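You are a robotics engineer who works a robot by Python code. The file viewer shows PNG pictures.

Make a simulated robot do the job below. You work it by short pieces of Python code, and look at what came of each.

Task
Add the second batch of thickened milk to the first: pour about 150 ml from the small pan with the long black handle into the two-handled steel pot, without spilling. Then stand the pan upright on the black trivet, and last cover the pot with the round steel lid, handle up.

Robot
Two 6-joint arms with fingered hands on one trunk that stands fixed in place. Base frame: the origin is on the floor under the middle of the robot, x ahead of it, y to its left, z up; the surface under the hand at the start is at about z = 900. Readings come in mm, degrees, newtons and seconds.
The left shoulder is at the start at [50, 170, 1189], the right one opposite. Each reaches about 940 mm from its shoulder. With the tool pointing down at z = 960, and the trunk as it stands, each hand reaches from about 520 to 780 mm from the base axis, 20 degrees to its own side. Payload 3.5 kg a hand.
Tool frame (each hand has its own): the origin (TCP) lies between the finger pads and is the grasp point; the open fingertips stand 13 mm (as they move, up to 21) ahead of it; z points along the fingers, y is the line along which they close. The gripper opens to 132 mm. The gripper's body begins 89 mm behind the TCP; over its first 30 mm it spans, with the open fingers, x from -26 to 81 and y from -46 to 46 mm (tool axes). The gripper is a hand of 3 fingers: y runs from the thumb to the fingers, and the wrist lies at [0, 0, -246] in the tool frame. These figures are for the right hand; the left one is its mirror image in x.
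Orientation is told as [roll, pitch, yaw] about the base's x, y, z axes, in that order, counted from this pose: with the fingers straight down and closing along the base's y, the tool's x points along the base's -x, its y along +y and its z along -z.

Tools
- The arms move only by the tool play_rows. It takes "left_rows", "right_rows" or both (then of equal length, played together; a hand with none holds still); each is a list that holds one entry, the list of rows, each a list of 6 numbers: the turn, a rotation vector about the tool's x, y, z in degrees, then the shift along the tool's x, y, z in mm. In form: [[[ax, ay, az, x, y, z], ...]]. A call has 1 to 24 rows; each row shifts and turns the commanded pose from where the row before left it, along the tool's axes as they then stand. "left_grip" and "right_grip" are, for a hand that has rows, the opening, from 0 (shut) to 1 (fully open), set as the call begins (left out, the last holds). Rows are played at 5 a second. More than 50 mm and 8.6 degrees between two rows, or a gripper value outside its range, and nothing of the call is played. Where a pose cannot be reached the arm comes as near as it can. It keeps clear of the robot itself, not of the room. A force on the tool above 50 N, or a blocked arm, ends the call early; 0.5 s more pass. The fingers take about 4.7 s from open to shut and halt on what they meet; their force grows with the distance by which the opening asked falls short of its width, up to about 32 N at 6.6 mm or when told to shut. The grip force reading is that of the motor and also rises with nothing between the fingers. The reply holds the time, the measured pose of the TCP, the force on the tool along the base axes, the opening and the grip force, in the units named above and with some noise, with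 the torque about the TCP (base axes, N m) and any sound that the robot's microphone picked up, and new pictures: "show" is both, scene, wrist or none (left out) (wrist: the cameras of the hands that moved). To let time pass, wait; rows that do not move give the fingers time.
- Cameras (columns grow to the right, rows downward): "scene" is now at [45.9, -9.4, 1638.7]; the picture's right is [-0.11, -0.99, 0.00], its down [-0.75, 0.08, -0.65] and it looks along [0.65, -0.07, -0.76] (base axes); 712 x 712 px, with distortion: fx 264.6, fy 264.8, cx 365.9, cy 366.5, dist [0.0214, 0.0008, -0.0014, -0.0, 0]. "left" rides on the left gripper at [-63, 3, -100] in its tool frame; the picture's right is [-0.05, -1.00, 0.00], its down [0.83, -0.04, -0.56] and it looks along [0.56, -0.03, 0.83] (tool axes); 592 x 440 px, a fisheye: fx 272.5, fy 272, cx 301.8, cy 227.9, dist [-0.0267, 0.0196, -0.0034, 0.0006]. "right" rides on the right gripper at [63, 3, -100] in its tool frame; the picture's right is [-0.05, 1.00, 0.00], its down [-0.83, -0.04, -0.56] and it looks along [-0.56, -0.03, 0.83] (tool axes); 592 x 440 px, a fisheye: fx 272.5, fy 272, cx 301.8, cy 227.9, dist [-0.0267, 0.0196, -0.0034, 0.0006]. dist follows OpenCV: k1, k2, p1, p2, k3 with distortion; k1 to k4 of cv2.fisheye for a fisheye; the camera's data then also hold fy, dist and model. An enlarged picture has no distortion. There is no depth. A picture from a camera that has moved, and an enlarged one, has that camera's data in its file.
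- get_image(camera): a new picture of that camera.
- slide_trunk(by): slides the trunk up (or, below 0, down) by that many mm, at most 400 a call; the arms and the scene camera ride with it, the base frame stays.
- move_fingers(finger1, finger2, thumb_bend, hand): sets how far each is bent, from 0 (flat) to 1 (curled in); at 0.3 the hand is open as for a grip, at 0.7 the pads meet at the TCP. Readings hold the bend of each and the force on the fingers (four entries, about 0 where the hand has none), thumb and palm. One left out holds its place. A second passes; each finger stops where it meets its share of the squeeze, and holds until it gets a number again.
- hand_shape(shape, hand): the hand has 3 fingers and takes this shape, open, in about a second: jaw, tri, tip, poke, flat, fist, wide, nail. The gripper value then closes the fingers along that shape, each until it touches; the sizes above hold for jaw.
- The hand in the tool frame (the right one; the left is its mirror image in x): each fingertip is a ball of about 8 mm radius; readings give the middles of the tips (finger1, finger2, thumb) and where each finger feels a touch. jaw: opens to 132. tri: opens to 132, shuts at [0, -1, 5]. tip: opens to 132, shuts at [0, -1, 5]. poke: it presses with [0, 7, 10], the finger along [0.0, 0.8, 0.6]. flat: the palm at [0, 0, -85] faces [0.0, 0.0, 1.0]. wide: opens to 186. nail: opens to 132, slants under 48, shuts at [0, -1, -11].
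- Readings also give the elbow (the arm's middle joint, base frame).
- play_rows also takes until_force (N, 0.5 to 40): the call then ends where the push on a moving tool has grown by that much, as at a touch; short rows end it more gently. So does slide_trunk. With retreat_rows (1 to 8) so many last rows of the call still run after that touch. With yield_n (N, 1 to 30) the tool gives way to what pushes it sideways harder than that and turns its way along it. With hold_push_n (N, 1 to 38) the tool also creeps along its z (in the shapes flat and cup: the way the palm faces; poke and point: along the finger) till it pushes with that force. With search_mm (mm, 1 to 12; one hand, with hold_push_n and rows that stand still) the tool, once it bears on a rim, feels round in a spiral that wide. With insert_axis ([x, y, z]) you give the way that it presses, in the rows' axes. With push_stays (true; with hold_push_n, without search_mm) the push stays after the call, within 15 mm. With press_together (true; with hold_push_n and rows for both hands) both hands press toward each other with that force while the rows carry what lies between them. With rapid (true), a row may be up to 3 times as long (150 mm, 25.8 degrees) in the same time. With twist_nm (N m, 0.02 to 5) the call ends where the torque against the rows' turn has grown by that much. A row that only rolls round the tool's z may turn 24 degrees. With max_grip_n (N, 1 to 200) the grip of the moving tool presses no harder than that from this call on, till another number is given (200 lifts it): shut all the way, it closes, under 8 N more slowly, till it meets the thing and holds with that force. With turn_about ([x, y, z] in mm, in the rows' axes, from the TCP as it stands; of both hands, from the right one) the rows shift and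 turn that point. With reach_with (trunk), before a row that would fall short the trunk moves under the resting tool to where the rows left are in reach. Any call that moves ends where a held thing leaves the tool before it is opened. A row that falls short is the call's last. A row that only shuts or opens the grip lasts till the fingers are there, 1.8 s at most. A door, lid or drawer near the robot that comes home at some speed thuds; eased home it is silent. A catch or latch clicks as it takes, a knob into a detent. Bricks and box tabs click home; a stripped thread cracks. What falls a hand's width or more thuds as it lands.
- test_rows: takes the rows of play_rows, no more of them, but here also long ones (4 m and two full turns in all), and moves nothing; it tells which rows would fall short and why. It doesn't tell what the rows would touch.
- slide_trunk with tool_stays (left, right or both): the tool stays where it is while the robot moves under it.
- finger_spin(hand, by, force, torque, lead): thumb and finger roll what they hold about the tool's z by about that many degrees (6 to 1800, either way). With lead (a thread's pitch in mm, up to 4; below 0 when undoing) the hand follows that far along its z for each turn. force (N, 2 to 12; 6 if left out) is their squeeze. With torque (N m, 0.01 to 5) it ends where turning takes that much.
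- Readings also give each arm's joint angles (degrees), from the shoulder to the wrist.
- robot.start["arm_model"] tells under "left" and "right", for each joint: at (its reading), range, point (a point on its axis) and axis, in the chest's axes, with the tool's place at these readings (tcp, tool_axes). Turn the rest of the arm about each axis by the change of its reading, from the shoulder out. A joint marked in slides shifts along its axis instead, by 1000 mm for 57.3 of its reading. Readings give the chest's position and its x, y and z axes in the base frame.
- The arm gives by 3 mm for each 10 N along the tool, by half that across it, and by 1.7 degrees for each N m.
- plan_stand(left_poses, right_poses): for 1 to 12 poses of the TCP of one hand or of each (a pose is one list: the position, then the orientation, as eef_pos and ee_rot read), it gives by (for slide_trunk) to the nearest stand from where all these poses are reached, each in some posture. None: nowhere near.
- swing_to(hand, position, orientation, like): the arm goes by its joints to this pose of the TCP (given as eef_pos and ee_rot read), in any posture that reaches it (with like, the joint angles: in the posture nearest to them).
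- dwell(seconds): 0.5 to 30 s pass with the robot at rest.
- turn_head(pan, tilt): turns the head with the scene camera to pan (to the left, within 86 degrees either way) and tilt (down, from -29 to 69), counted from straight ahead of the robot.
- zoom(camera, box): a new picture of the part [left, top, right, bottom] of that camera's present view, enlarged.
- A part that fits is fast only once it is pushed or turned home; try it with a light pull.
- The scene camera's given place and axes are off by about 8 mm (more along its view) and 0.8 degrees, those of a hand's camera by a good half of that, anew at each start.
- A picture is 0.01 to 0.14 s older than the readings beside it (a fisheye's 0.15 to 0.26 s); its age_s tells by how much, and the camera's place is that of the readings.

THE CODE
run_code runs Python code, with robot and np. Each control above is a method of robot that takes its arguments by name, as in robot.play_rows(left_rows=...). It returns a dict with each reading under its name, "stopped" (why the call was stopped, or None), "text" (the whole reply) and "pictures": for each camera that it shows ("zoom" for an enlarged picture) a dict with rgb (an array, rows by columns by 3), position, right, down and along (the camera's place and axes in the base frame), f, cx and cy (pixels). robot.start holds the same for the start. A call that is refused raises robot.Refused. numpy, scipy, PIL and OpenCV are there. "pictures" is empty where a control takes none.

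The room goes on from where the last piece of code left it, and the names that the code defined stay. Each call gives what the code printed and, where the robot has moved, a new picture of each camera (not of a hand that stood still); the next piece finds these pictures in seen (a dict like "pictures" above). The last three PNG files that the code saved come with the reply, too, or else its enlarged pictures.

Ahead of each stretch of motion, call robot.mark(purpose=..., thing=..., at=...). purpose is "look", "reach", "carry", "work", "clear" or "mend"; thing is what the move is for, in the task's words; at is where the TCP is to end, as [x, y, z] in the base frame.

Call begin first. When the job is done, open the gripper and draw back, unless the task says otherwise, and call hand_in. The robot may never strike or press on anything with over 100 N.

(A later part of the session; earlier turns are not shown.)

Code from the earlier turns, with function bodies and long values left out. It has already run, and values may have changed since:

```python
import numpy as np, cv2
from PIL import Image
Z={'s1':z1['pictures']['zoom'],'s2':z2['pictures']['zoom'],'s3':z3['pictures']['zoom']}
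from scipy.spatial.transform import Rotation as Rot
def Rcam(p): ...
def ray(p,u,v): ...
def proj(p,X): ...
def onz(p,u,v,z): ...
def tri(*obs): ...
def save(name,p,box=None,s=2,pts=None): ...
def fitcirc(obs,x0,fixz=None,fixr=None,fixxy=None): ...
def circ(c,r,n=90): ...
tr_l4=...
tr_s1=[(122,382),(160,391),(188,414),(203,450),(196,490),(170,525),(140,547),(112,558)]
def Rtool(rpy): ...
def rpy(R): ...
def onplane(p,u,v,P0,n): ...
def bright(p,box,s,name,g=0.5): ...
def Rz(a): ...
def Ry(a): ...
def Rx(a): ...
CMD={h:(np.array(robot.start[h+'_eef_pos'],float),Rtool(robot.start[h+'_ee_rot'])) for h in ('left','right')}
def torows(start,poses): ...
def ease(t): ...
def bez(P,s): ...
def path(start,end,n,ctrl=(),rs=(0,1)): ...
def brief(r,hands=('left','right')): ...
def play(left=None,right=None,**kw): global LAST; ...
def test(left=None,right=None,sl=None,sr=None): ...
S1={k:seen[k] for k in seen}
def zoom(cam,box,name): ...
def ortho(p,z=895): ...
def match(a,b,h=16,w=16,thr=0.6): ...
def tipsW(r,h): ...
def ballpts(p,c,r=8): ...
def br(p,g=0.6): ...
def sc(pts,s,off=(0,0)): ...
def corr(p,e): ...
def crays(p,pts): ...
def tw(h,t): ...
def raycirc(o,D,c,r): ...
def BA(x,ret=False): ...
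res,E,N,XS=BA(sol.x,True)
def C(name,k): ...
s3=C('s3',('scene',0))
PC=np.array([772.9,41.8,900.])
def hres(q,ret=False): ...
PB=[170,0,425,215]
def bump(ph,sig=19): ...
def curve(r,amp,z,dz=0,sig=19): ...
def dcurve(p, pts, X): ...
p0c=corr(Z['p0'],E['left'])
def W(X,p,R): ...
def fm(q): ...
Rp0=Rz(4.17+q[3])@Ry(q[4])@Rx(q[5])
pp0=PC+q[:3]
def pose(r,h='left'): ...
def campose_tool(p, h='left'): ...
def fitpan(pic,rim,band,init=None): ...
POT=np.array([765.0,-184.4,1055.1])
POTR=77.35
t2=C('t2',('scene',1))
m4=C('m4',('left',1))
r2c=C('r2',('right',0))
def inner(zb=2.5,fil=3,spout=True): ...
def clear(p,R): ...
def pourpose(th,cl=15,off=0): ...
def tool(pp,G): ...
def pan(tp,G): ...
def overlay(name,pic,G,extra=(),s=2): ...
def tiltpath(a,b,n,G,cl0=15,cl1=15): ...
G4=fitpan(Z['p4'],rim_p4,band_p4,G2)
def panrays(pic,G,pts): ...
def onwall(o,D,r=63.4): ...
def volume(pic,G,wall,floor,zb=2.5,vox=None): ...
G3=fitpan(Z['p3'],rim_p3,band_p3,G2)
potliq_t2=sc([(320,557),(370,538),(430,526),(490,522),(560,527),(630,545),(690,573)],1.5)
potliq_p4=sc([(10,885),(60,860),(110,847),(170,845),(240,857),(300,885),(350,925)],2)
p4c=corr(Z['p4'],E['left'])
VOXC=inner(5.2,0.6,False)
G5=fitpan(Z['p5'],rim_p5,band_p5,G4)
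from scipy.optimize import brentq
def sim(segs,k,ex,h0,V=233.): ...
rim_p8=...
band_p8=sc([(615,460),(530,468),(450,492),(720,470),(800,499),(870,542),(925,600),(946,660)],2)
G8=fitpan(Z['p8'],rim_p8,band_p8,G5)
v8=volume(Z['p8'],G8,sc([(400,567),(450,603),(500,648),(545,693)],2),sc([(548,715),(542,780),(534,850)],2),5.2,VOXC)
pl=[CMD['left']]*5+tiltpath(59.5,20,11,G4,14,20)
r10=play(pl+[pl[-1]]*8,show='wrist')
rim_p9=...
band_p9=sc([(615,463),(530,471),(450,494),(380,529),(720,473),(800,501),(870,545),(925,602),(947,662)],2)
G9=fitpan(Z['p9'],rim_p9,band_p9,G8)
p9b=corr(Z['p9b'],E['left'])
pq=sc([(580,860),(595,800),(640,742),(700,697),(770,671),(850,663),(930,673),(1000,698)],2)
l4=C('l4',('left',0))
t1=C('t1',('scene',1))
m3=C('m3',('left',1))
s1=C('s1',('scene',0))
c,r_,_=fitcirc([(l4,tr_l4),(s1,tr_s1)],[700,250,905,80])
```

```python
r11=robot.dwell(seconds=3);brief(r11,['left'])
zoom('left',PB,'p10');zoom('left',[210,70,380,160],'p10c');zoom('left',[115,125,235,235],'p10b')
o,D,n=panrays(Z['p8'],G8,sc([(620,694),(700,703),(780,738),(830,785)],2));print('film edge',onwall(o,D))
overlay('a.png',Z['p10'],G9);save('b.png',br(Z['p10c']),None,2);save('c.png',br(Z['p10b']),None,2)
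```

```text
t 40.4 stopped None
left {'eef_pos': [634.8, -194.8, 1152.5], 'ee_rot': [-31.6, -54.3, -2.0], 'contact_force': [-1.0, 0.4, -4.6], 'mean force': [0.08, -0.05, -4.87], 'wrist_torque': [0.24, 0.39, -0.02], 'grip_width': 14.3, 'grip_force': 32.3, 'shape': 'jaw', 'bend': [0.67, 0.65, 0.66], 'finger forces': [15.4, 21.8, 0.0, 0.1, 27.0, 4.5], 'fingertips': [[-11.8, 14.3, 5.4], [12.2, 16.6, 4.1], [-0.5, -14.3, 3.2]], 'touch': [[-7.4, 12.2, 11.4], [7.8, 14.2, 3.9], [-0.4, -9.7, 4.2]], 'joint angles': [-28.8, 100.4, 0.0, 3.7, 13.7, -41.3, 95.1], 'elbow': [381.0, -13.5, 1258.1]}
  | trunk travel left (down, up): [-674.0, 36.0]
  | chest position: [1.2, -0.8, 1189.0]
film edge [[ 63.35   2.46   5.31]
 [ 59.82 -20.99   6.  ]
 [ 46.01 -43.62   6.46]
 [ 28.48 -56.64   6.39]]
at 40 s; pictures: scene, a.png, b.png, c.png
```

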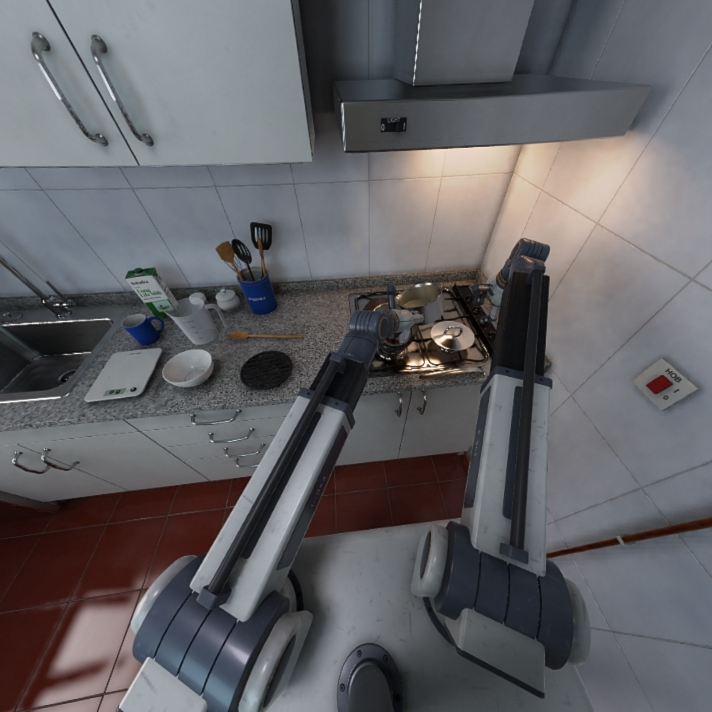

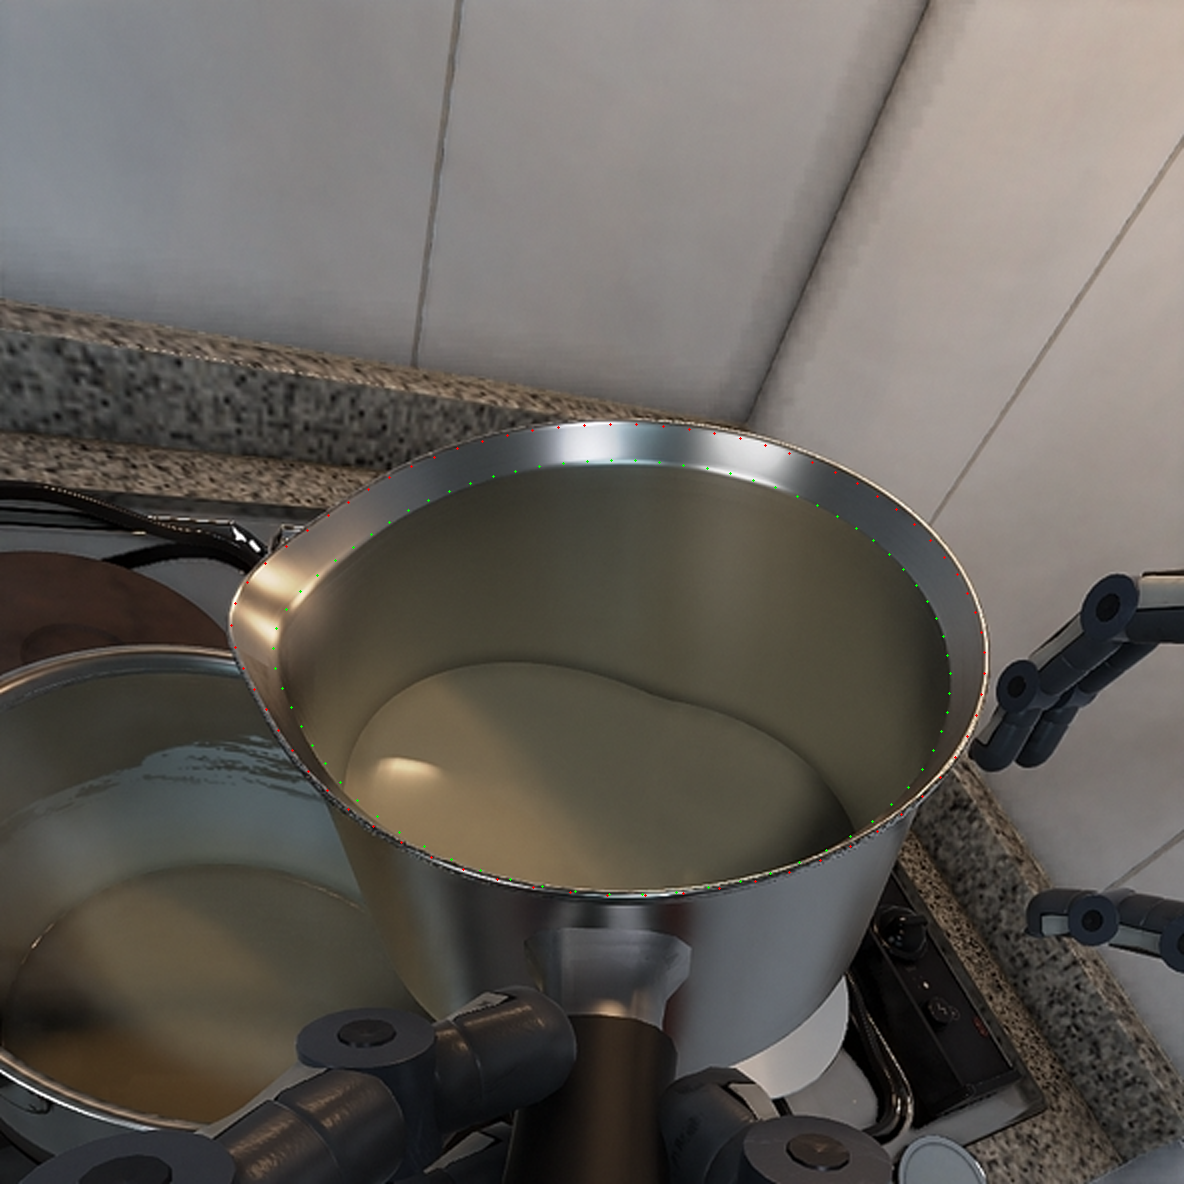

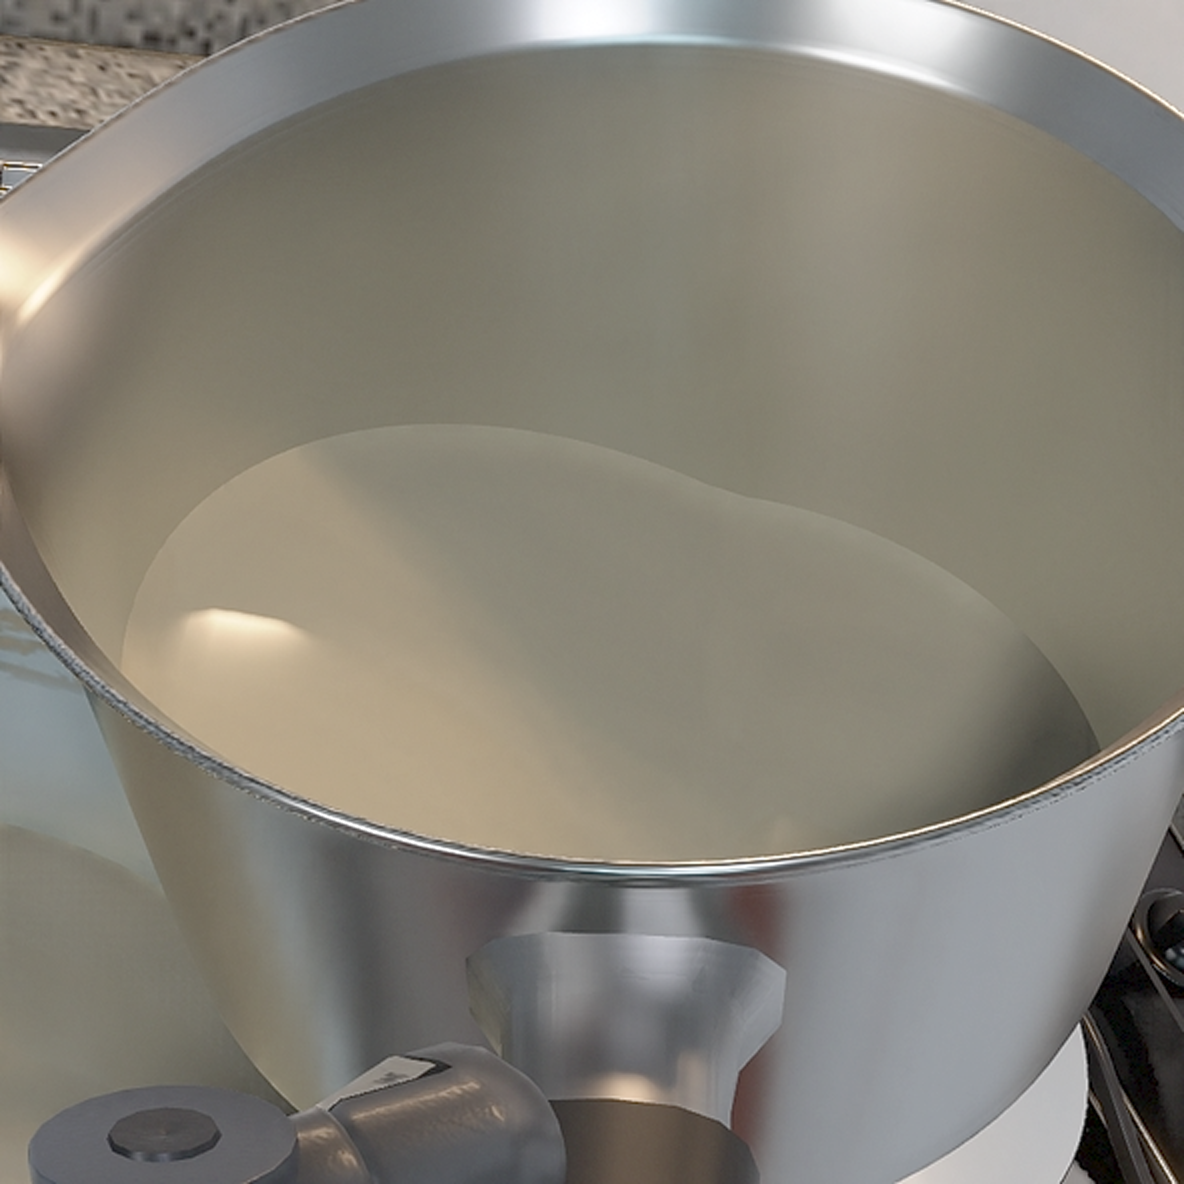

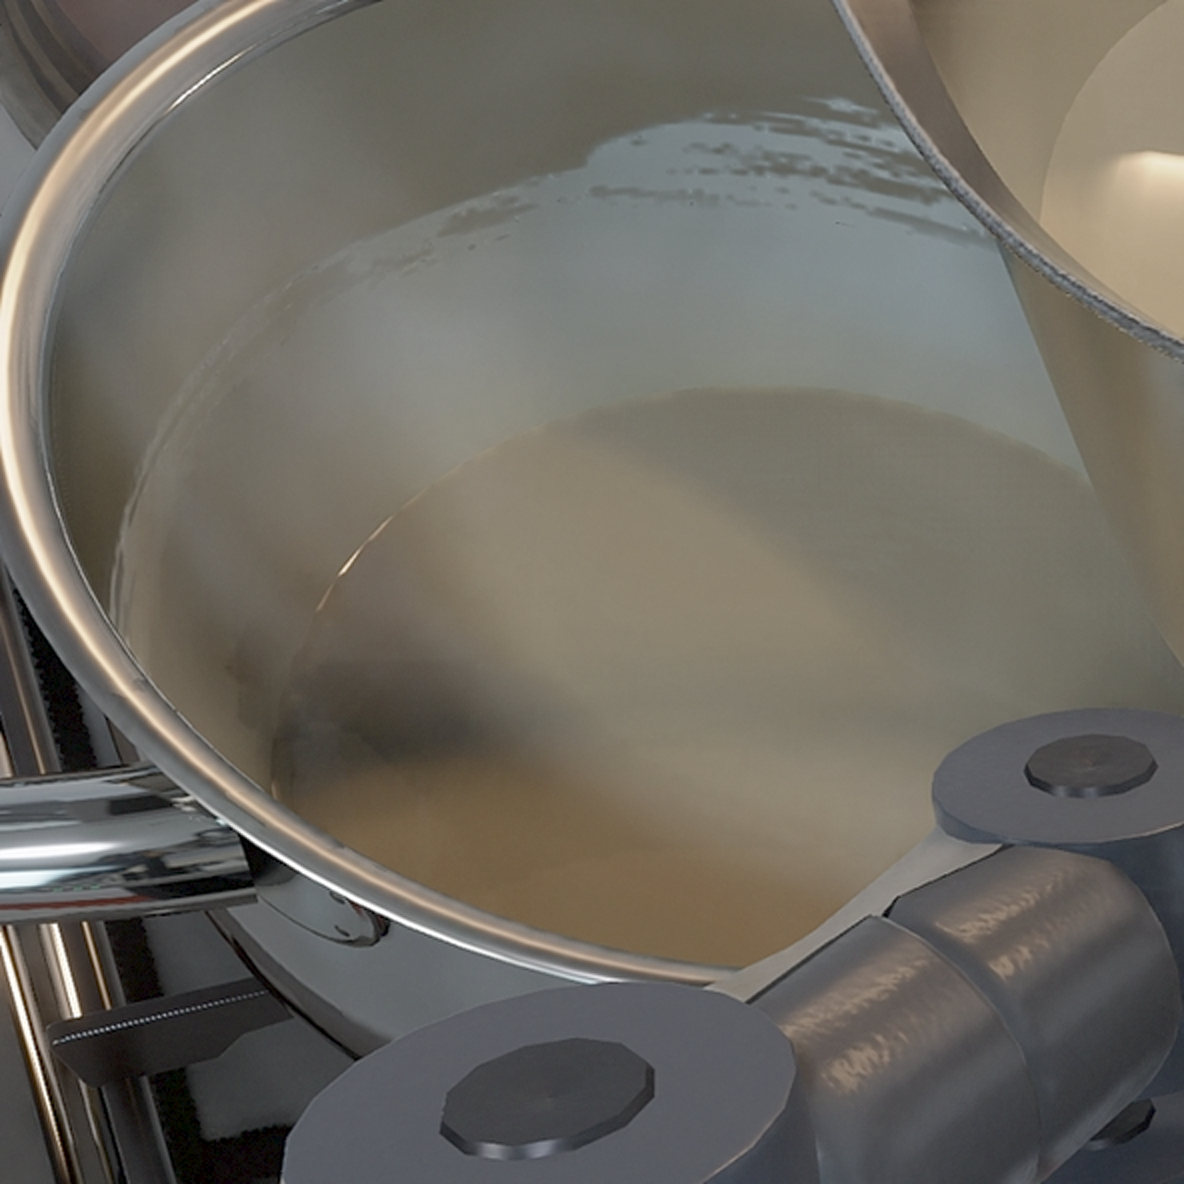

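```python
volume(Z['p10c'],G9,sc([(200,505),(260,463),(340,434),(430,423),(520,431),(600,448),(680,474)],2),None,5.2,VOXC)
o,D,n=panrays(Z['p10c'],G9,sc([(760,498),(840,518),(920,553),(1000,612),(1060,680),(1095,740)],2));print('film edge',onwall(o,D)[:,2])
sil=sc([(165,600),(175,680),(205,755),(240,810),(290,860),(872,600),(858,680),(825,755),(785,810),(730,865)],1.5)
sil4=sc([(298,725),(303,780),(330,820),(380,851),(450,868)],1.5)
prof=[]
for z in range(940,1021,10):
    a=[np.linalg.norm(onz(t2,*uv,z)[:2]-POT[:2]) for uv in sil];b=[np.linalg.norm(onz(m4,*uv,z)[:2]-POT[:2]) for uv in sil4]
    print(z,round(min(a[:5]),1),round(min(a[5:]),1),round(min(b),1));prof.append((z,(min(a[:5])+min(a[5:]))/2))
pf=np.poly1d(np.polyfit(*np.array(prof).T,2))
p10b=corr(Z['p10b'],E['left'])
pq2=sc([(275,740),(320,605),(400,508),(520,435),(650,395),(780,386),(900,402),(1020,440)],2)
rimp4=sc([(10,590),(80,582),(150,589),(220,606)],2);rimp9=sc([(407,660),(440,550),(520,466),(630,410),(750,390),(850,395)],2)
for nm,p,pts in (('t2',t2,potliq_t2),('p4',p4c,potliq_p4),('r2',r2c,[(300,290),(250,281),(350,280)]),('p9b',p9b,pq),('p10b',p10b,pq2)):
    print(nm,np.array([brentq(lambda z:np.linalg.norm(onz(p,*uv,z)[:2]-POT[:2])-(pf(z)-2),920,1000) for uv in pts]))
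for p,pts in ((p4c,rimp4),(p9b,rimp9)):
    print(raycirc(p['position'],np.array([ray(p,*uv)[1] for uv in pts]),POT,POTR)-2.2)
```

```text
tilt 20.1 n [ 0.01 -0.34  0.94] wall h [8.84 8.98 9.07 9.14 8.81 8.75 8.91]
V [94.25]
film edge [6.   6.33 6.51 6.13 6.01 6.44]
940 61.4 64.1 59.2
950 67.7 68.5 65.2
960 73.9 73.9 72.4
970 77.9 77.8 79.1
980 80.8 81.0 85.5
990 82.4 82.8 93.1
1000 82.6 83.4 101.6
1010 84.4 82.5 110.8
1020 87.6 83.3 120.5
t2 [958.66 958.36 958.03 958.05 958.35 958.5  958.62]
p4 [958.97 958.88 959.2  959.33 960.09 959.98 960.09]
r2 [956.91 959.2  958.89]
p9b [968.17 969.14 968.59 969.15 969.23 968.81 968.45 968.13]
p10b [968.38 968.72 969.03 968.69 968.69 968.53 968.25 968.47]
[0.03 0.82 0.75 0.69]
[1.37 1.1  0.93 1.52 1.72 1.78]
at 40 s; pictures: none, as the robot has not moved
```

```python
for a,b,c_ in zip(sc([(335,458),(275,527),(243,590),(232,650),(245,705),(280,757),(340,803)],1.5),sc([(480,485),(410,549),(358,611),(327,673),(312,740),(322,810),(363,877)],2),sc([(405,543),(386,665),(400,770),(435,858),(485,935),(553,1010),(640,1073)],2)):
    print(tri((t1,*a),(m3,*b),(l4,*c_)))
tr_t1=sc([(630,340),(480,365),(350,430),(250,525),(202,650),(230,770),(330,845),(480,869),(650,835),(790,750),(880,630),(895,530),(850,425),(750,360)],1.5)
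print(fitcirc([(l4,tr_l4),(t1,tr_t1)],[700,250,905,80]))
sc1=corr(S1['scene'],E['scene']);print('bowl edge',onz(sc1,213,360,960),onz(sc1,195,383,960))
TR=np.array([699.,279.,919.])
st=pan(CMD['left'],G9);e0=Rot.from_matrix(st[1]).as_euler('xyz',degrees=True)
n=24;pps=[]
for i in range(1,n+1):
    t=i/n;s=ease(t);a=1-ease(min(1,t/0.3))
    pps.append((bez([st[0],(745,-130,1095),(800,40,1120),(735,279,1050),TR+[0,0,14]],s),Rot.from_euler('xyz',[e0[0]*a,e0[1]*a,e0[2]-3*s],degrees=True).as_matrix()))
print([round(clear(*p)) for p in pps]);print(np.array([p[0] for p in pps]).round(0).tolist())
pl=[tool(p,G9) for p in pps]
print([round(np.linalg.norm(p-R@[0,0,246]-[50,170,1189])) for p,R in pl]);test(pl)
```

```text
(array([749.2, 343.1, 918.5]), [0.7, 0.9, 1.0])
(array([726.6, 355.9, 917.1]), [0.6, 0.8, 0.3])
(array([705.2, 360.6, 917.1]), [0.3, 0.4, 0.2])
(array([685.5, 360.1, 916.4]), [0.2, 0.2, 0.1])
(array([666.6, 353.9, 916.4]), [0.8, 0.8, 0.7])
(array([647.8, 341.8, 916.8]), [1.0, 0.6, 0.8])
(array([631.1, 323.5, 916.6]), [0.6, 0.5, 0.2])
(array([698.5, 279.3, 914.2]), np.float64(90.8), 0.8)
bowl edge [720.47 447.94 960.  ] [624.88 478.4  960.  ]
[21, 24, 28, 31, 34, 36, 39, 39, 38, 37, 37, 56, 92, 130, 165, 197, 223, 241, 255, 264, 269, 271, 272, 272]
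[[719.0, -263.0, 1092.0], [721.0, -255.0, 1092.0], [724.0, -242.0, 1092.0], [727.0, -225.0, 1093.0], [732.0, -202.0, 1094.0], [737.0, -176.0, 1095.0], [743.0, -145.0, 1096.0], [749.0, -110.0, 1096.0], [753.0, -72.0, 1096.0], [757.0, -32.0, 1094.0], [759.0, 10.0, 1089.0], [759.0, 53.0, 1083.0], [756.0, 95.0, 1074.0], [752.0, 135.0, 1062.0], [746.0, 171.0, 1048.0], [739.0, 203.0, 1033.0], [731.0, 228.0, 1016.0], [724.0, 248.0, 999.0], [717.0, 263.0, 982.0], [710.0, 272.0, 966.0], [705.0, 276.0, 953.0], [702.0, 278.0, 942.0], [700.0, 279.0, 935.0], [699.0, 279.0, 933.0]]
[486, 484, 481, 476, 470, 463, 456, 450, 445, 442, 441, 441, 443, 447, 451, 456, 460, 464, 466, 467, 467, 467, 467, 466]
left_rows max turn 4.2 max shift 43.6
every row is in reach
left fingertips at the last pose, as now bent (base frame): [[624.0, 340.0, 1005.0], [614.0, 349.0, 984.0], [602.0, 320.0, 994.0]]
at 40 s; pictures: scene
```

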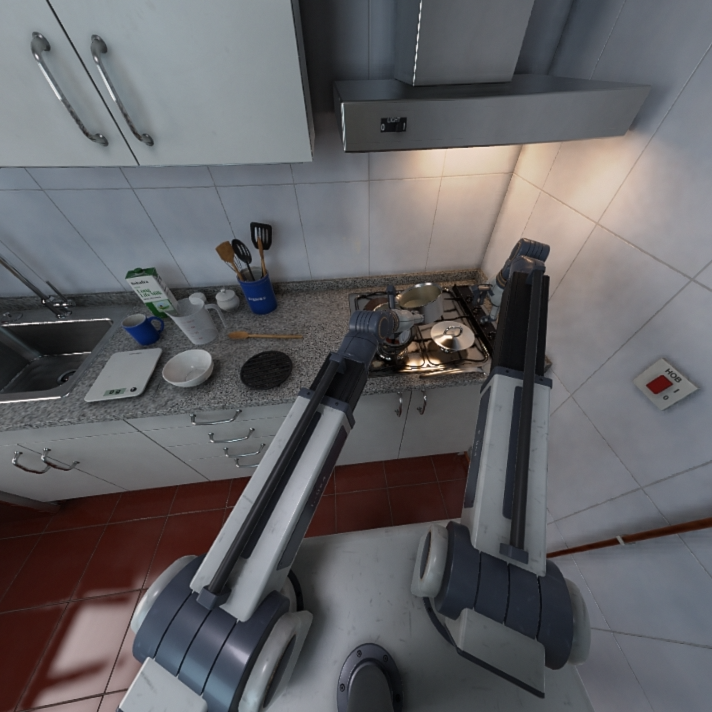

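```python
endp=pl[-1][0]+[0,0,-16]
robot.mark(purpose='carry',thing='small pan onto the black trivet',at=endp.round(0).tolist())
r12=play(pl);brief(r12,['left'])
if not r12['stopped'] and r12['left_grip_width']>12:
    p_,R_=CMD['left']
    r13=play([(p_+[0,0,-d],R_) for d in (3,7,10,12.5,14.5,16,17,18)],until_force=3.5,show='wrist');brief(r13,['left'])
    zoom('left',PB,'p11');zoom('scene',[225,320,310,405],'u5');zoom('scene',[345,280,455,390],'u6')
    overlay('a.png',Z['p11'],G9);save('b.png',Z['u5'],None,1);save('c.png',Z['u6'],None,1.5)
```

```text
t 45.7 stopped None
left {'eef_pos': [607.0, 335.4, 995.9], 'ee_rot': [4.6, -58.2, -35.3], 'contact_force': [0.7, 0.0, -4.2], 'wrist_torque': [0.19, 0.37, -0.01], 'grip_width': 14.4, 'grip_force': 31.9, 'shape': 'jaw', 'bend': [0.67, 0.65, 0.66], 'finger forces': [15.3, 21.3, 0.1, 0.0, 28.7, 4.7], 'fingertips': [[-12.5, 12.5, 4.9], [12.2, 16.6, 4.1], [-0.5, -14.3, 3.2]], 'touch': [[-6.4, 11.6, 11.5], [7.5, 13.4, 3.8], [0.1, -8.7, 4.0]], 'joint angles': [35.8, 82.3, 0.0, 2.6, 58.8, -65.3, 3.3], 'elbow': [341.7, 380.7, 1142.2]}
  | left joints allow a turn about the tool's z of: [170.0, -170.0]
  | trunk travel left (down, up): [-674.0, 36.0]
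  | chest position: [1.6, 0.5, 1188.4]
t 47.6 stopped stopped in row 7 (left hand): the force on the tool changed by as much as was asked; the commanded pose now lies on the row's line, as far along as the tool got
left {'eef_pos': [606.9, 335.9, 982.7], 'ee_rot': [4.8, -58.9, -35.5], 'contact_force': [-0.5, -0.2, -1.4], 'wrist_torque': [0.15, 0.22, 0.02], 'grip_width': 14.4, 'grip_force': 32.0, 'shape': 'jaw', 'bend': [0.67, 0.65, 0.66], 'finger forces': [17.4, 21.6, 0.0, 0.0, 29.2, 4.1], 'fingertips': [[-12.5, 12.5, 4.9], [12.2, 16.6, 4.1], [-0.5, -14.3, 3.2]], 'touch': [[-7.0, 12.0, 12.3], [7.9, 13.3, 4.9], [-0.2, -9.3, 3.7]], 'joint angles': [35.9, 80.3, 0.0, 2.7, 60.3, -64.3, 1.1], 'elbow': [343.2, 381.9, 1127.7]}
  | left joints allow a turn about the tool's z of: [170.0, -170.0]
  | trunk travel left (down, up): [-675.0, 35.0]
  | chest position: [1.3, 0.4, 1188.4]
  | stopped in row 7 (left hand): the force on the tool changed by as much as was asked; the commanded pose now lies on the row's line, as far along as the tool got
at 48 s; pictures: scene, left, a.png, b.png, c.png
```

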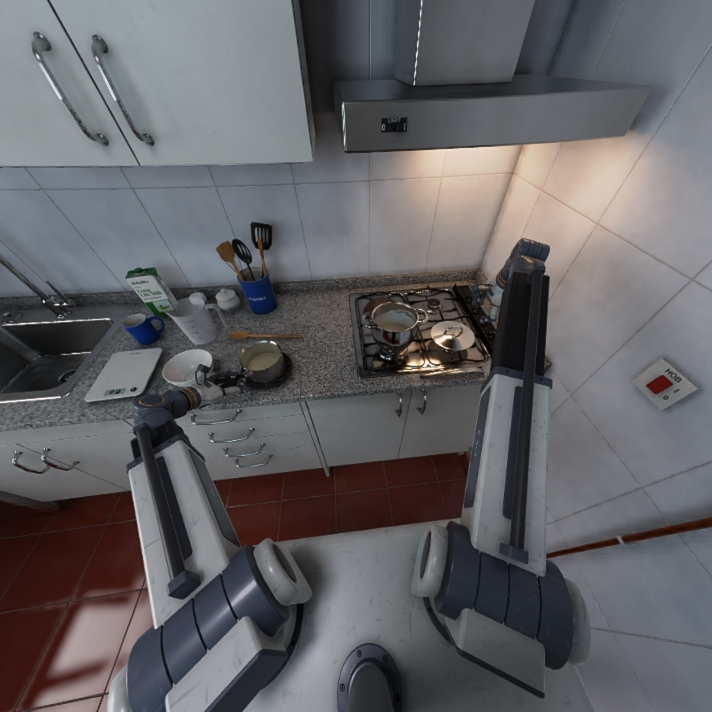

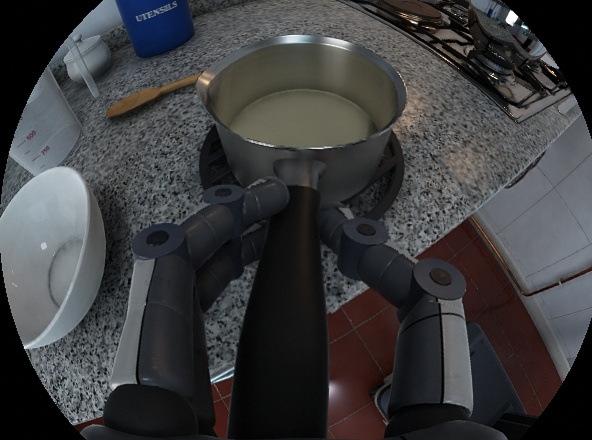

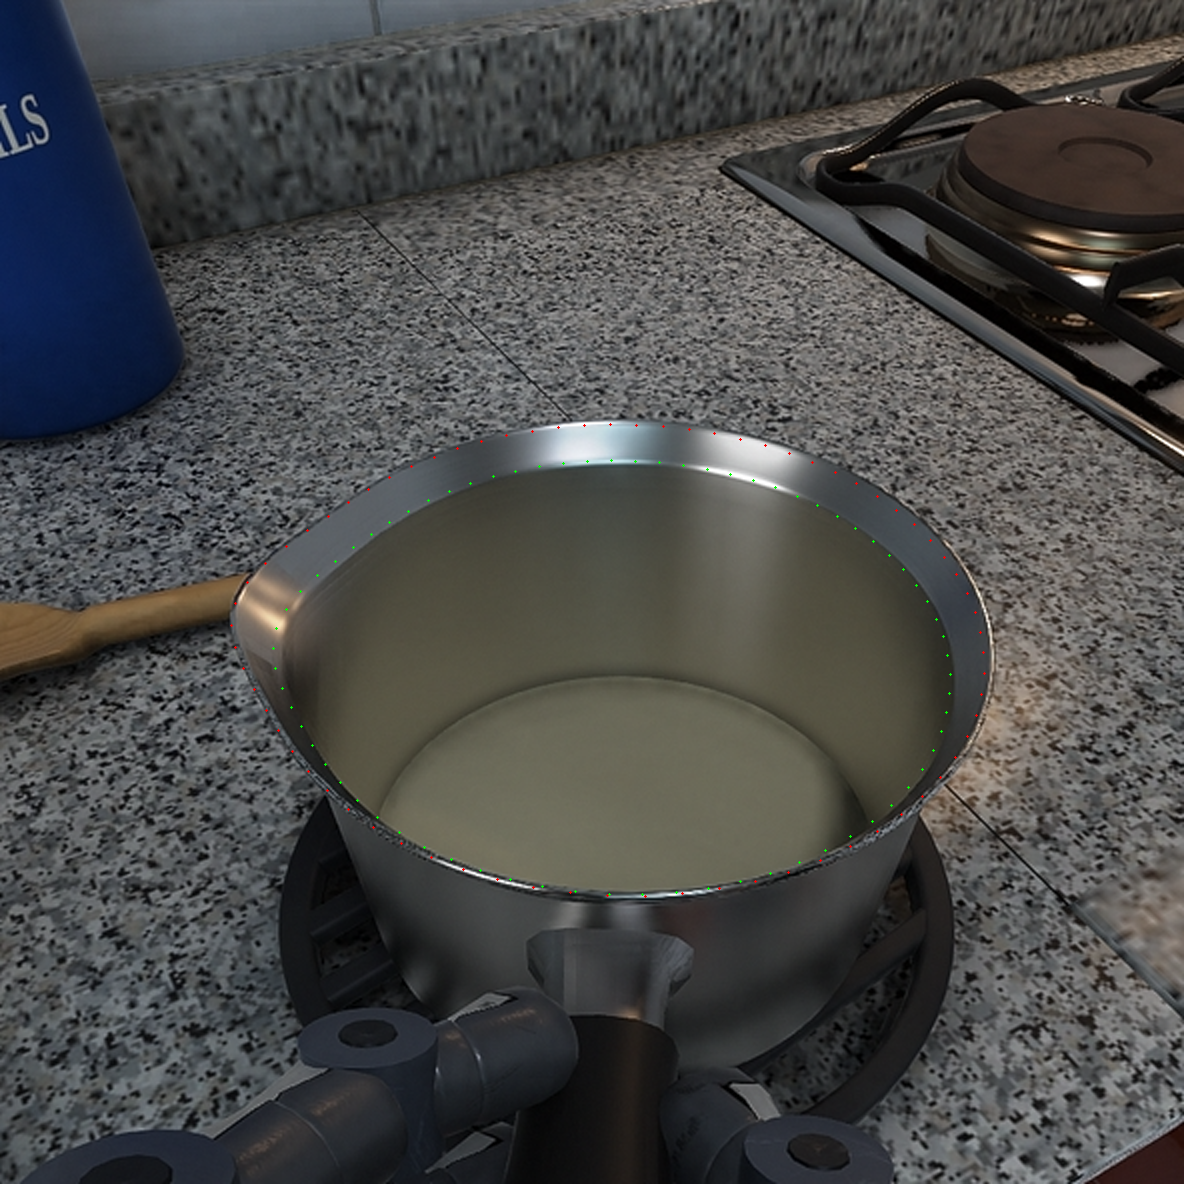

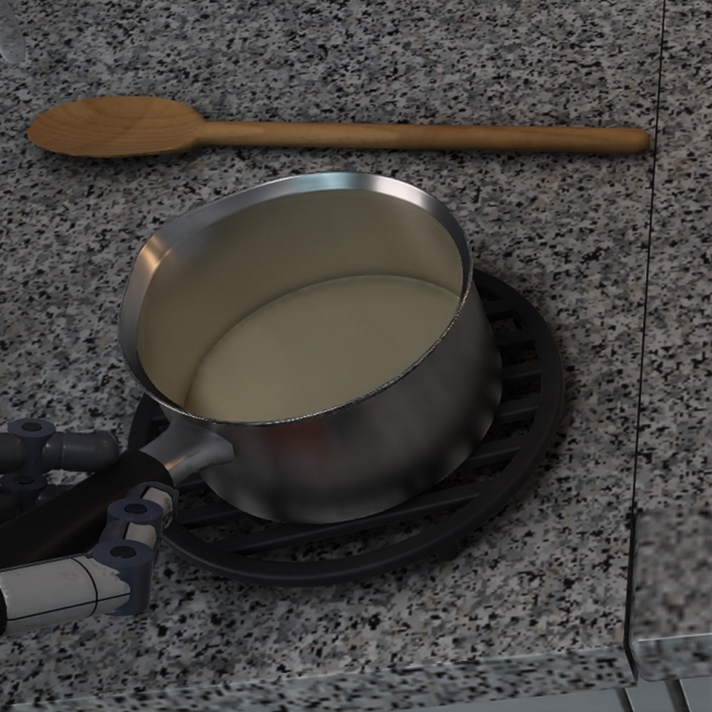

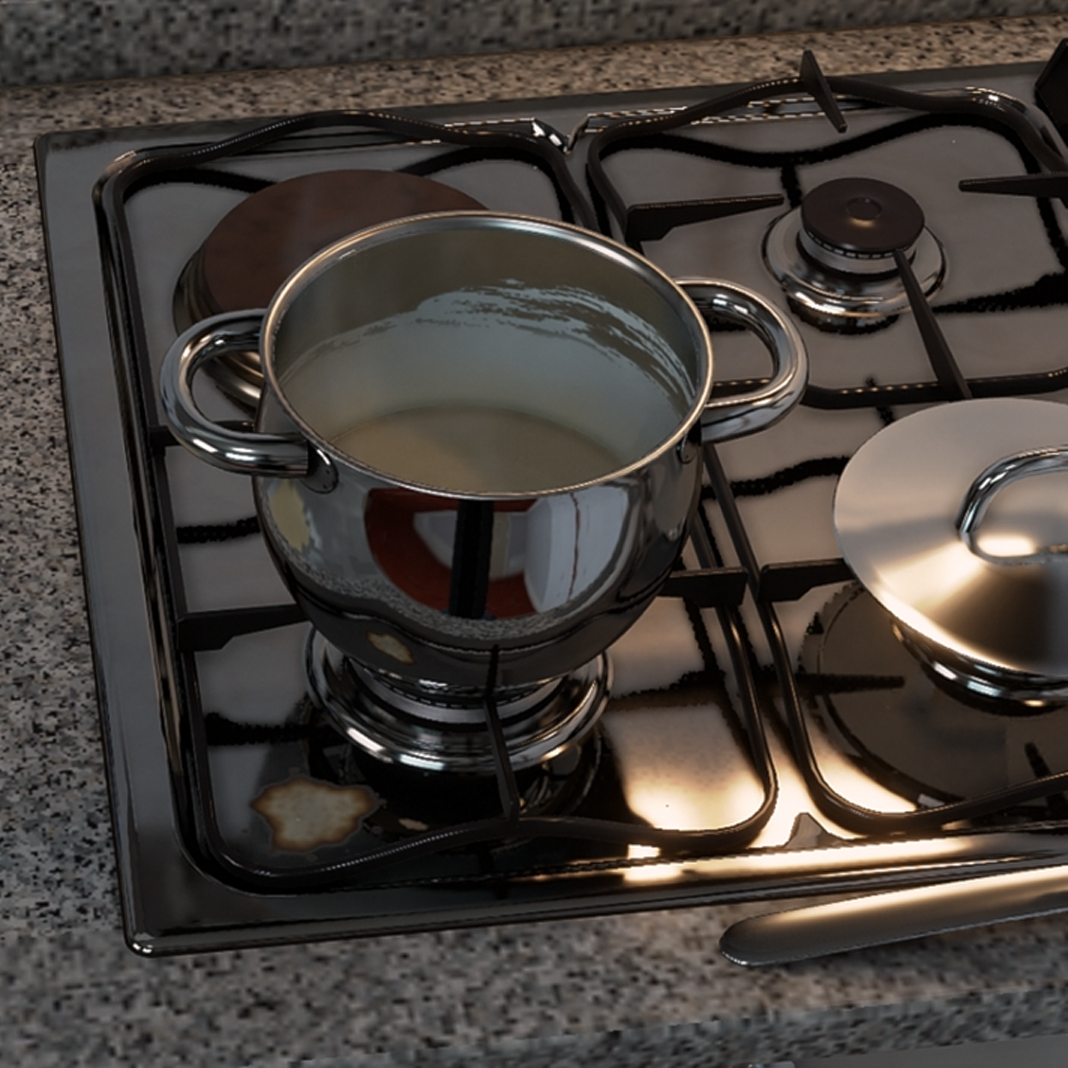

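```python
rim_p11=sc([(620,419),(520,429),(430,455),(340,502),(280,547),(245,579),(231,608),(230,633),(245,672),(280,729),(330,794),(400,843),(500,886),(620,902),(720,895),(810,870),(890,827),(955,766),(986,712),(993,654),(972,584),(920,516),(850,471),(770,439),(700,424)],2)
band_p11=sc([(618,463),(530,471),(450,495),(380,531),(720,473),(800,500),(870,543),(925,598),(951,662)],2)
G11=fitpan(Z['p11'],rim_p11,band_p11,G9)
volume(Z['p11'],G11,sc([(400,778),(440,733),(500,698),(560,681),(620,676),(690,682),(760,704),(815,743),(850,785)],2),None,5.2,VOXC)
u6=corr(Z['u6'],E['scene'])
print(np.array([brentq(lambda z:np.linalg.norm(onz(u6,*uv,z)[:2]-POT[:2])-(pf(z)-2),920,1000) for uv in sc([(335,436),(390,413),(455,405),(520,412),(580,433),(620,459)],1.5)]))
t3=C('t3',('scene',1));q1=C('q1',('right',1))
LID=np.array([766.3,-414.9,940.3])
save('a.png',t3,None,1.5,[circ(LID,81.7)]);save('b.png',q1,None,2,[circ(LID,81.7)]);save('c.png',corr(Z['p3'],E['left']),[400,380,560,550],5,[circ(LID,81.7)])
```

```text
rms 0.38 change [ 0.03 -0.61 -0.42  0.04  0.09 -0.17] grip pt [1.07 1.76 4.94] tail [ 26.76   4.64 -87.07] world [699.58 278.58 919.66] [  0.13  -0.4  -32.6 ]
tilt nan n [0.01 0.   1.  ] wall h [11.63 12.57 12.81 12.72 12.66 13.19 13.93 13.41 13.21]
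V [99.62]
[967.06 967.28 967.13 967.04 967.09 967.18]
at 48 s; pictures: a.png, b.png, c.png
```

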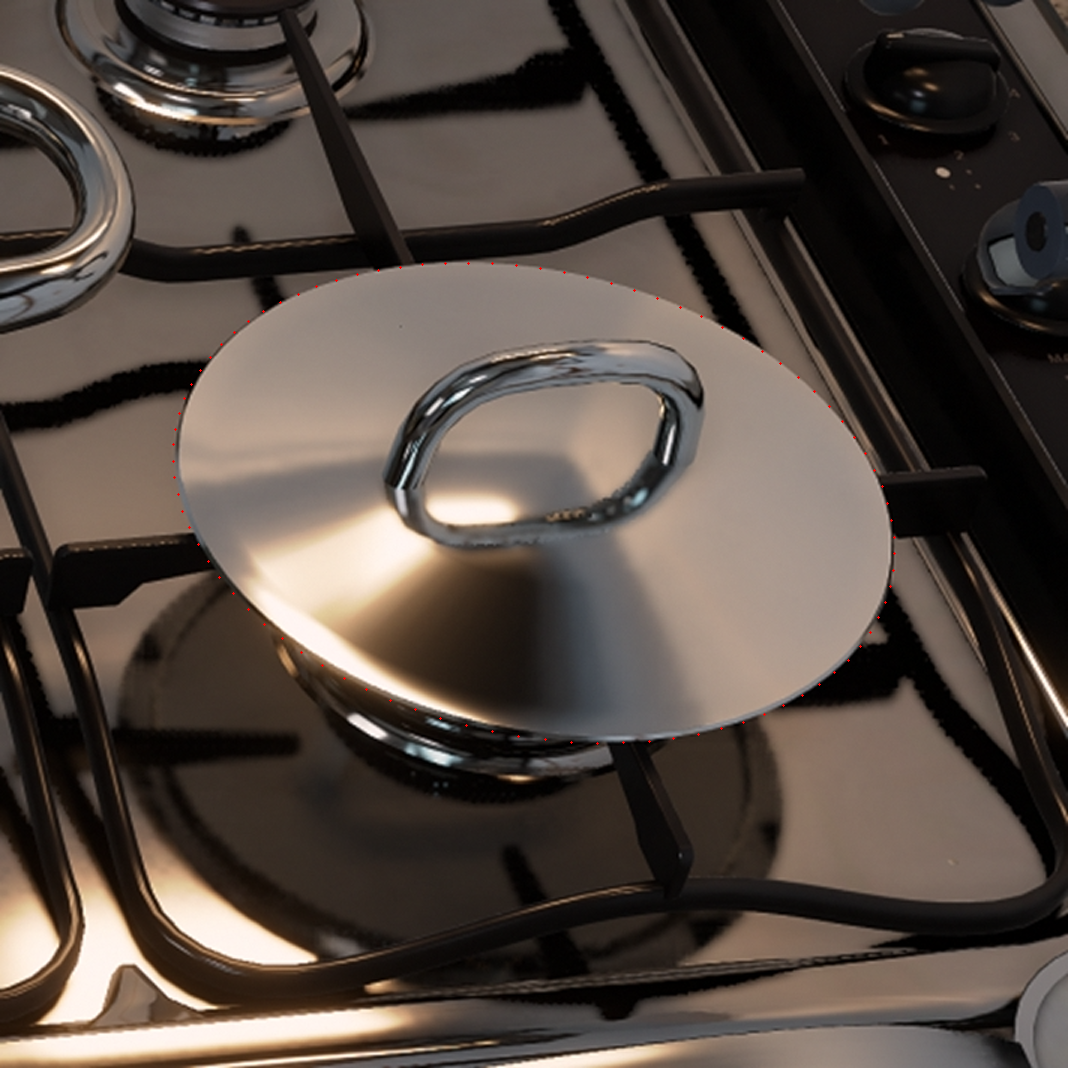

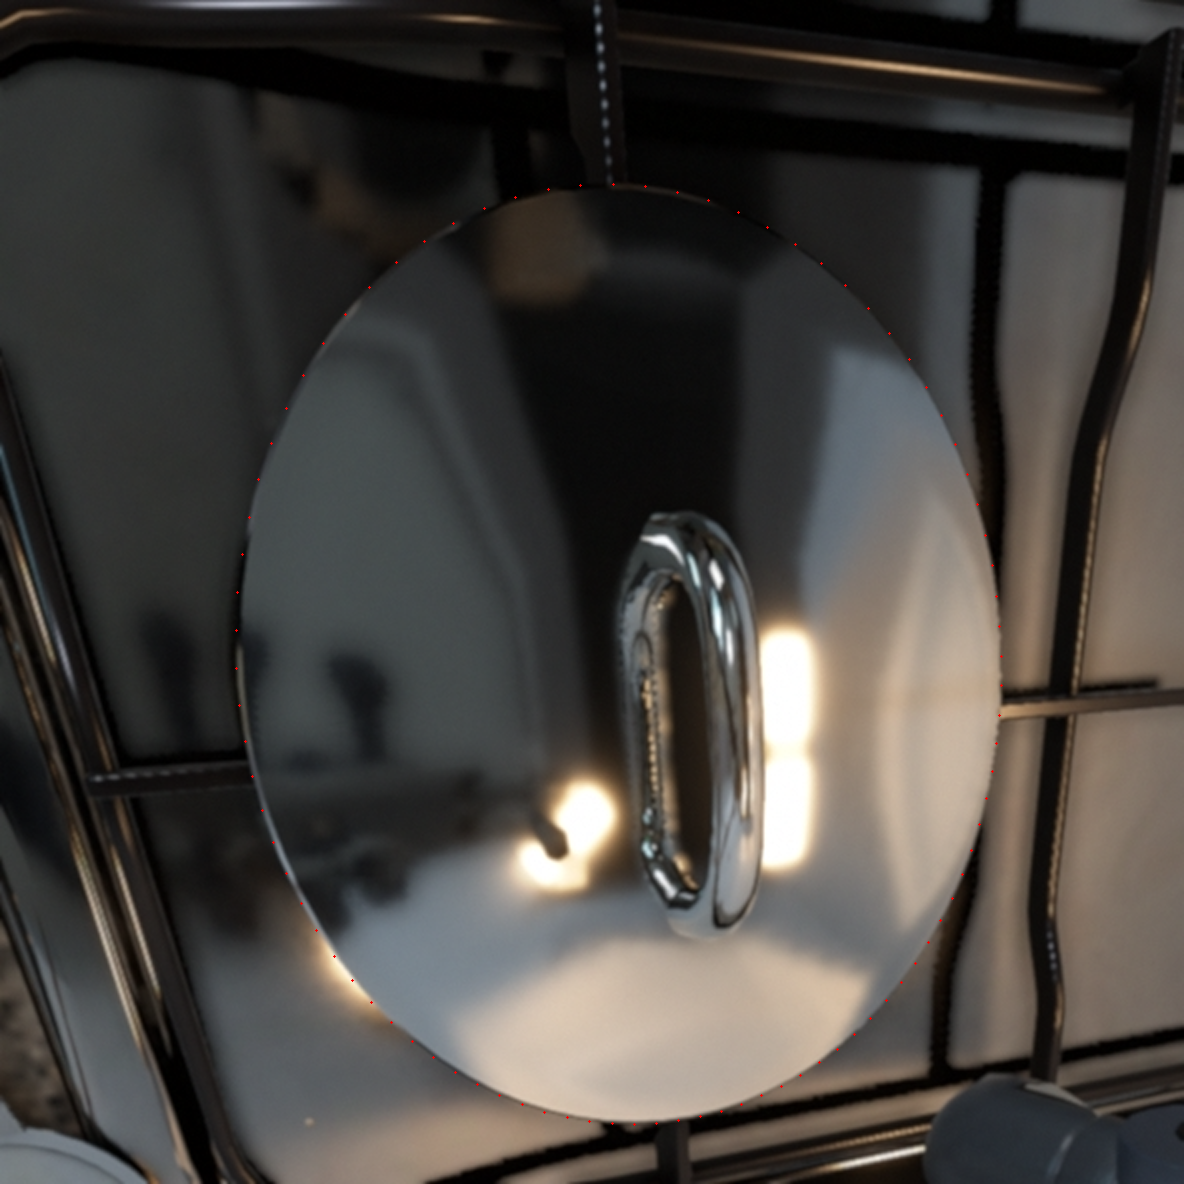

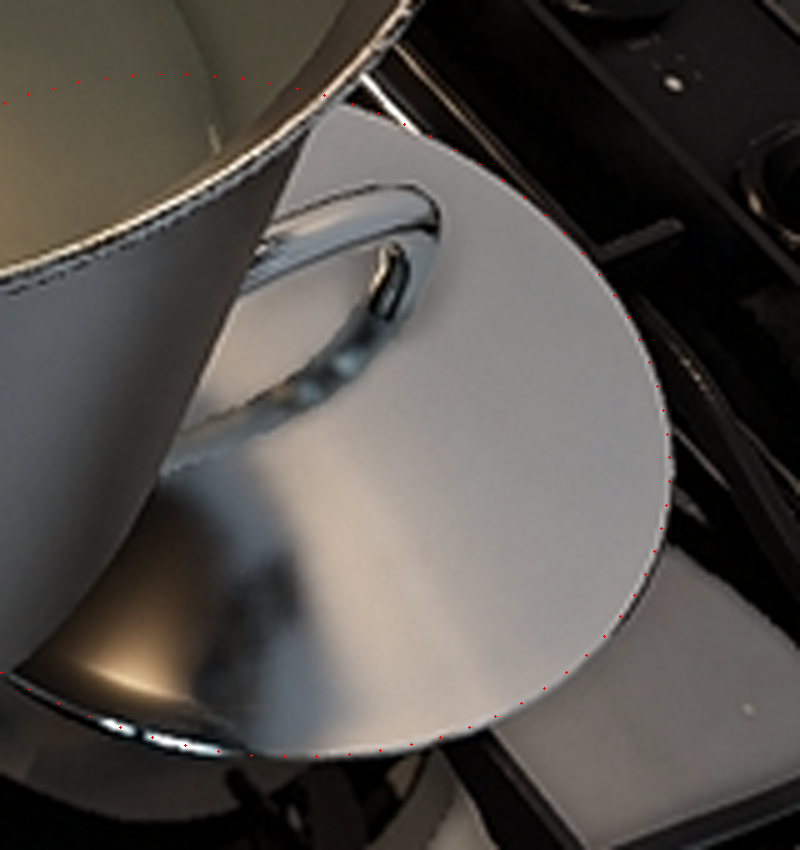

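```python
zoom('scene',[234,332,294,392],'u7');zoom('left',[240,25,365,115],'p12')
u7=corr(Z['u7'],E['scene'])
def unwrap(p,pp,a0,r=63.4):
    an=np.radians(np.linspace(a0+50,a0-50,200));zs=np.arange(75,0,-0.1)
    A,Zs=np.meshgrid(an,zs);X=W(np.c_[r*np.cos(A).ravel(),r*np.sin(A).ravel(),Zs.ravel()],*pp)
    uv=proj(p,X).reshape(*A.shape,2).astype(np.float32)
    im=cv2.remap(br(p)['rgb'],uv[...,0],uv[...,1],cv2.INTER_CUBIC)
    g=im[:,70:130].astype(float).mean((1,2));d=np.gradient(cv2.GaussianBlur(g[:,None],(0,0),2)[:,0])
    m=(zs<30)&(zs>8);m2=(zs<67.5)&(zs>62)
    print('liq',zs[m][d[m].argmax()].round(1),'band',zs[m2][d[m2].argmin()].round(1))
    return im
pp11=pan(campose_tool(Z['p11']),G11)
ims=[unwrap(s3,(PC,Rz(4.17)),0),unwrap(corr(Z['p3'],E['left']),pan(campose_tool(Z['p3']),G3),0),unwrap(p0c,(pp0,Rp0),0),unwrap(u7,pp11,57),unwrap(corr(Z['p11'],E['left']),pp11,0),unwrap(corr(Z['p12'],E['left']),pp11,0)]
Image.fromarray(np.concatenate(ims,1)).save('a.png')
# lid handle centre line
hq=sc([(672,535),(705,560),(725,610),(734,680),(739,750),(738,820),(730,880),(712,918)],2)
ht=sc([(402,480),(415,437),(445,398),(490,373),(550,362),(610,360),(660,368),(685,395),(682,440)],1.5)
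for z in (965,970,975): print(z,np.array([onz(q1,*uv,z)[:2] for uv in hq]).round(1).tolist())
for yaw in (-4,-2,0):
    nrm=Rz(yaw)@[1,0,0];print(yaw,np.array([onplane(t3,*uv,LID,nrm) for uv in ht]).round(1).tolist())
print('tube',np.linalg.norm(onz(q1,713/2,750/2,972)-onz(q1,765/2,750/2,972)))
```

```text
liq 23.7 band 64.7
liq 23.8 band 64.3
liq 23.9 band 65.2
liq 10.1 band 63.3
liq 12.3 band 64.5
liq 12.2 band 64.5
965 [[761.3, -382.3], [767.2, -385.9], [770.7, -393.3], [772.0, -404.1], [772.6, -415.6], [771.9, -427.7], [769.7, -438.6], [765.4, -445.4]]
970 [[759.5, -382.6], [765.3, -386.2], [768.6, -393.4], [769.9, -404.0], [770.5, -415.3], [769.8, -427.1], [767.6, -437.7], [763.4, -444.3]]
975 [[757.6, -383.0], [763.3, -386.5], [766.6, -393.5], [767.8, -403.9], [768.3, -414.9], [767.7, -426.4], [765.6, -436.8], [761.5, -443.3]]
-4 [[768.5, -384.1, 944.9], [768.4, -384.3, 958.1], [768.1, -388.6, 969.7], [767.5, -397.2, 976.7], [766.6, -410.2, 979.4], [765.7, -423.8, 979.4], [764.8, -435.9, 976.5], [764.3, -443.8, 968.1], [764.1, -446.8, 954.3]]
-2 [[767.4, -383.6, 945.9], [767.4, -383.7, 959.1], [767.2, -388.1, 970.5], [766.9, -396.9, 977.3], [766.5, -410.1, 979.6], [766.0, -424.0, 979.1], [765.6, -436.3, 975.8], [765.3, -444.4, 967.2], [765.2, -447.5, 953.3]]
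0 [[766.3, -383.0, 946.9], [766.3, -383.2, 960.1], [766.3, -387.6, 971.4], [766.3, -396.6, 977.9], [766.3, -410.0, 979.7], [766.3, -424.2, 978.8], [766.3, -436.8, 975.1], [766.3, -445.1, 966.2], [766.3, -448.2, 952.2]]
tube 10.523392242814245
at 48 s; pictures: a.png
```

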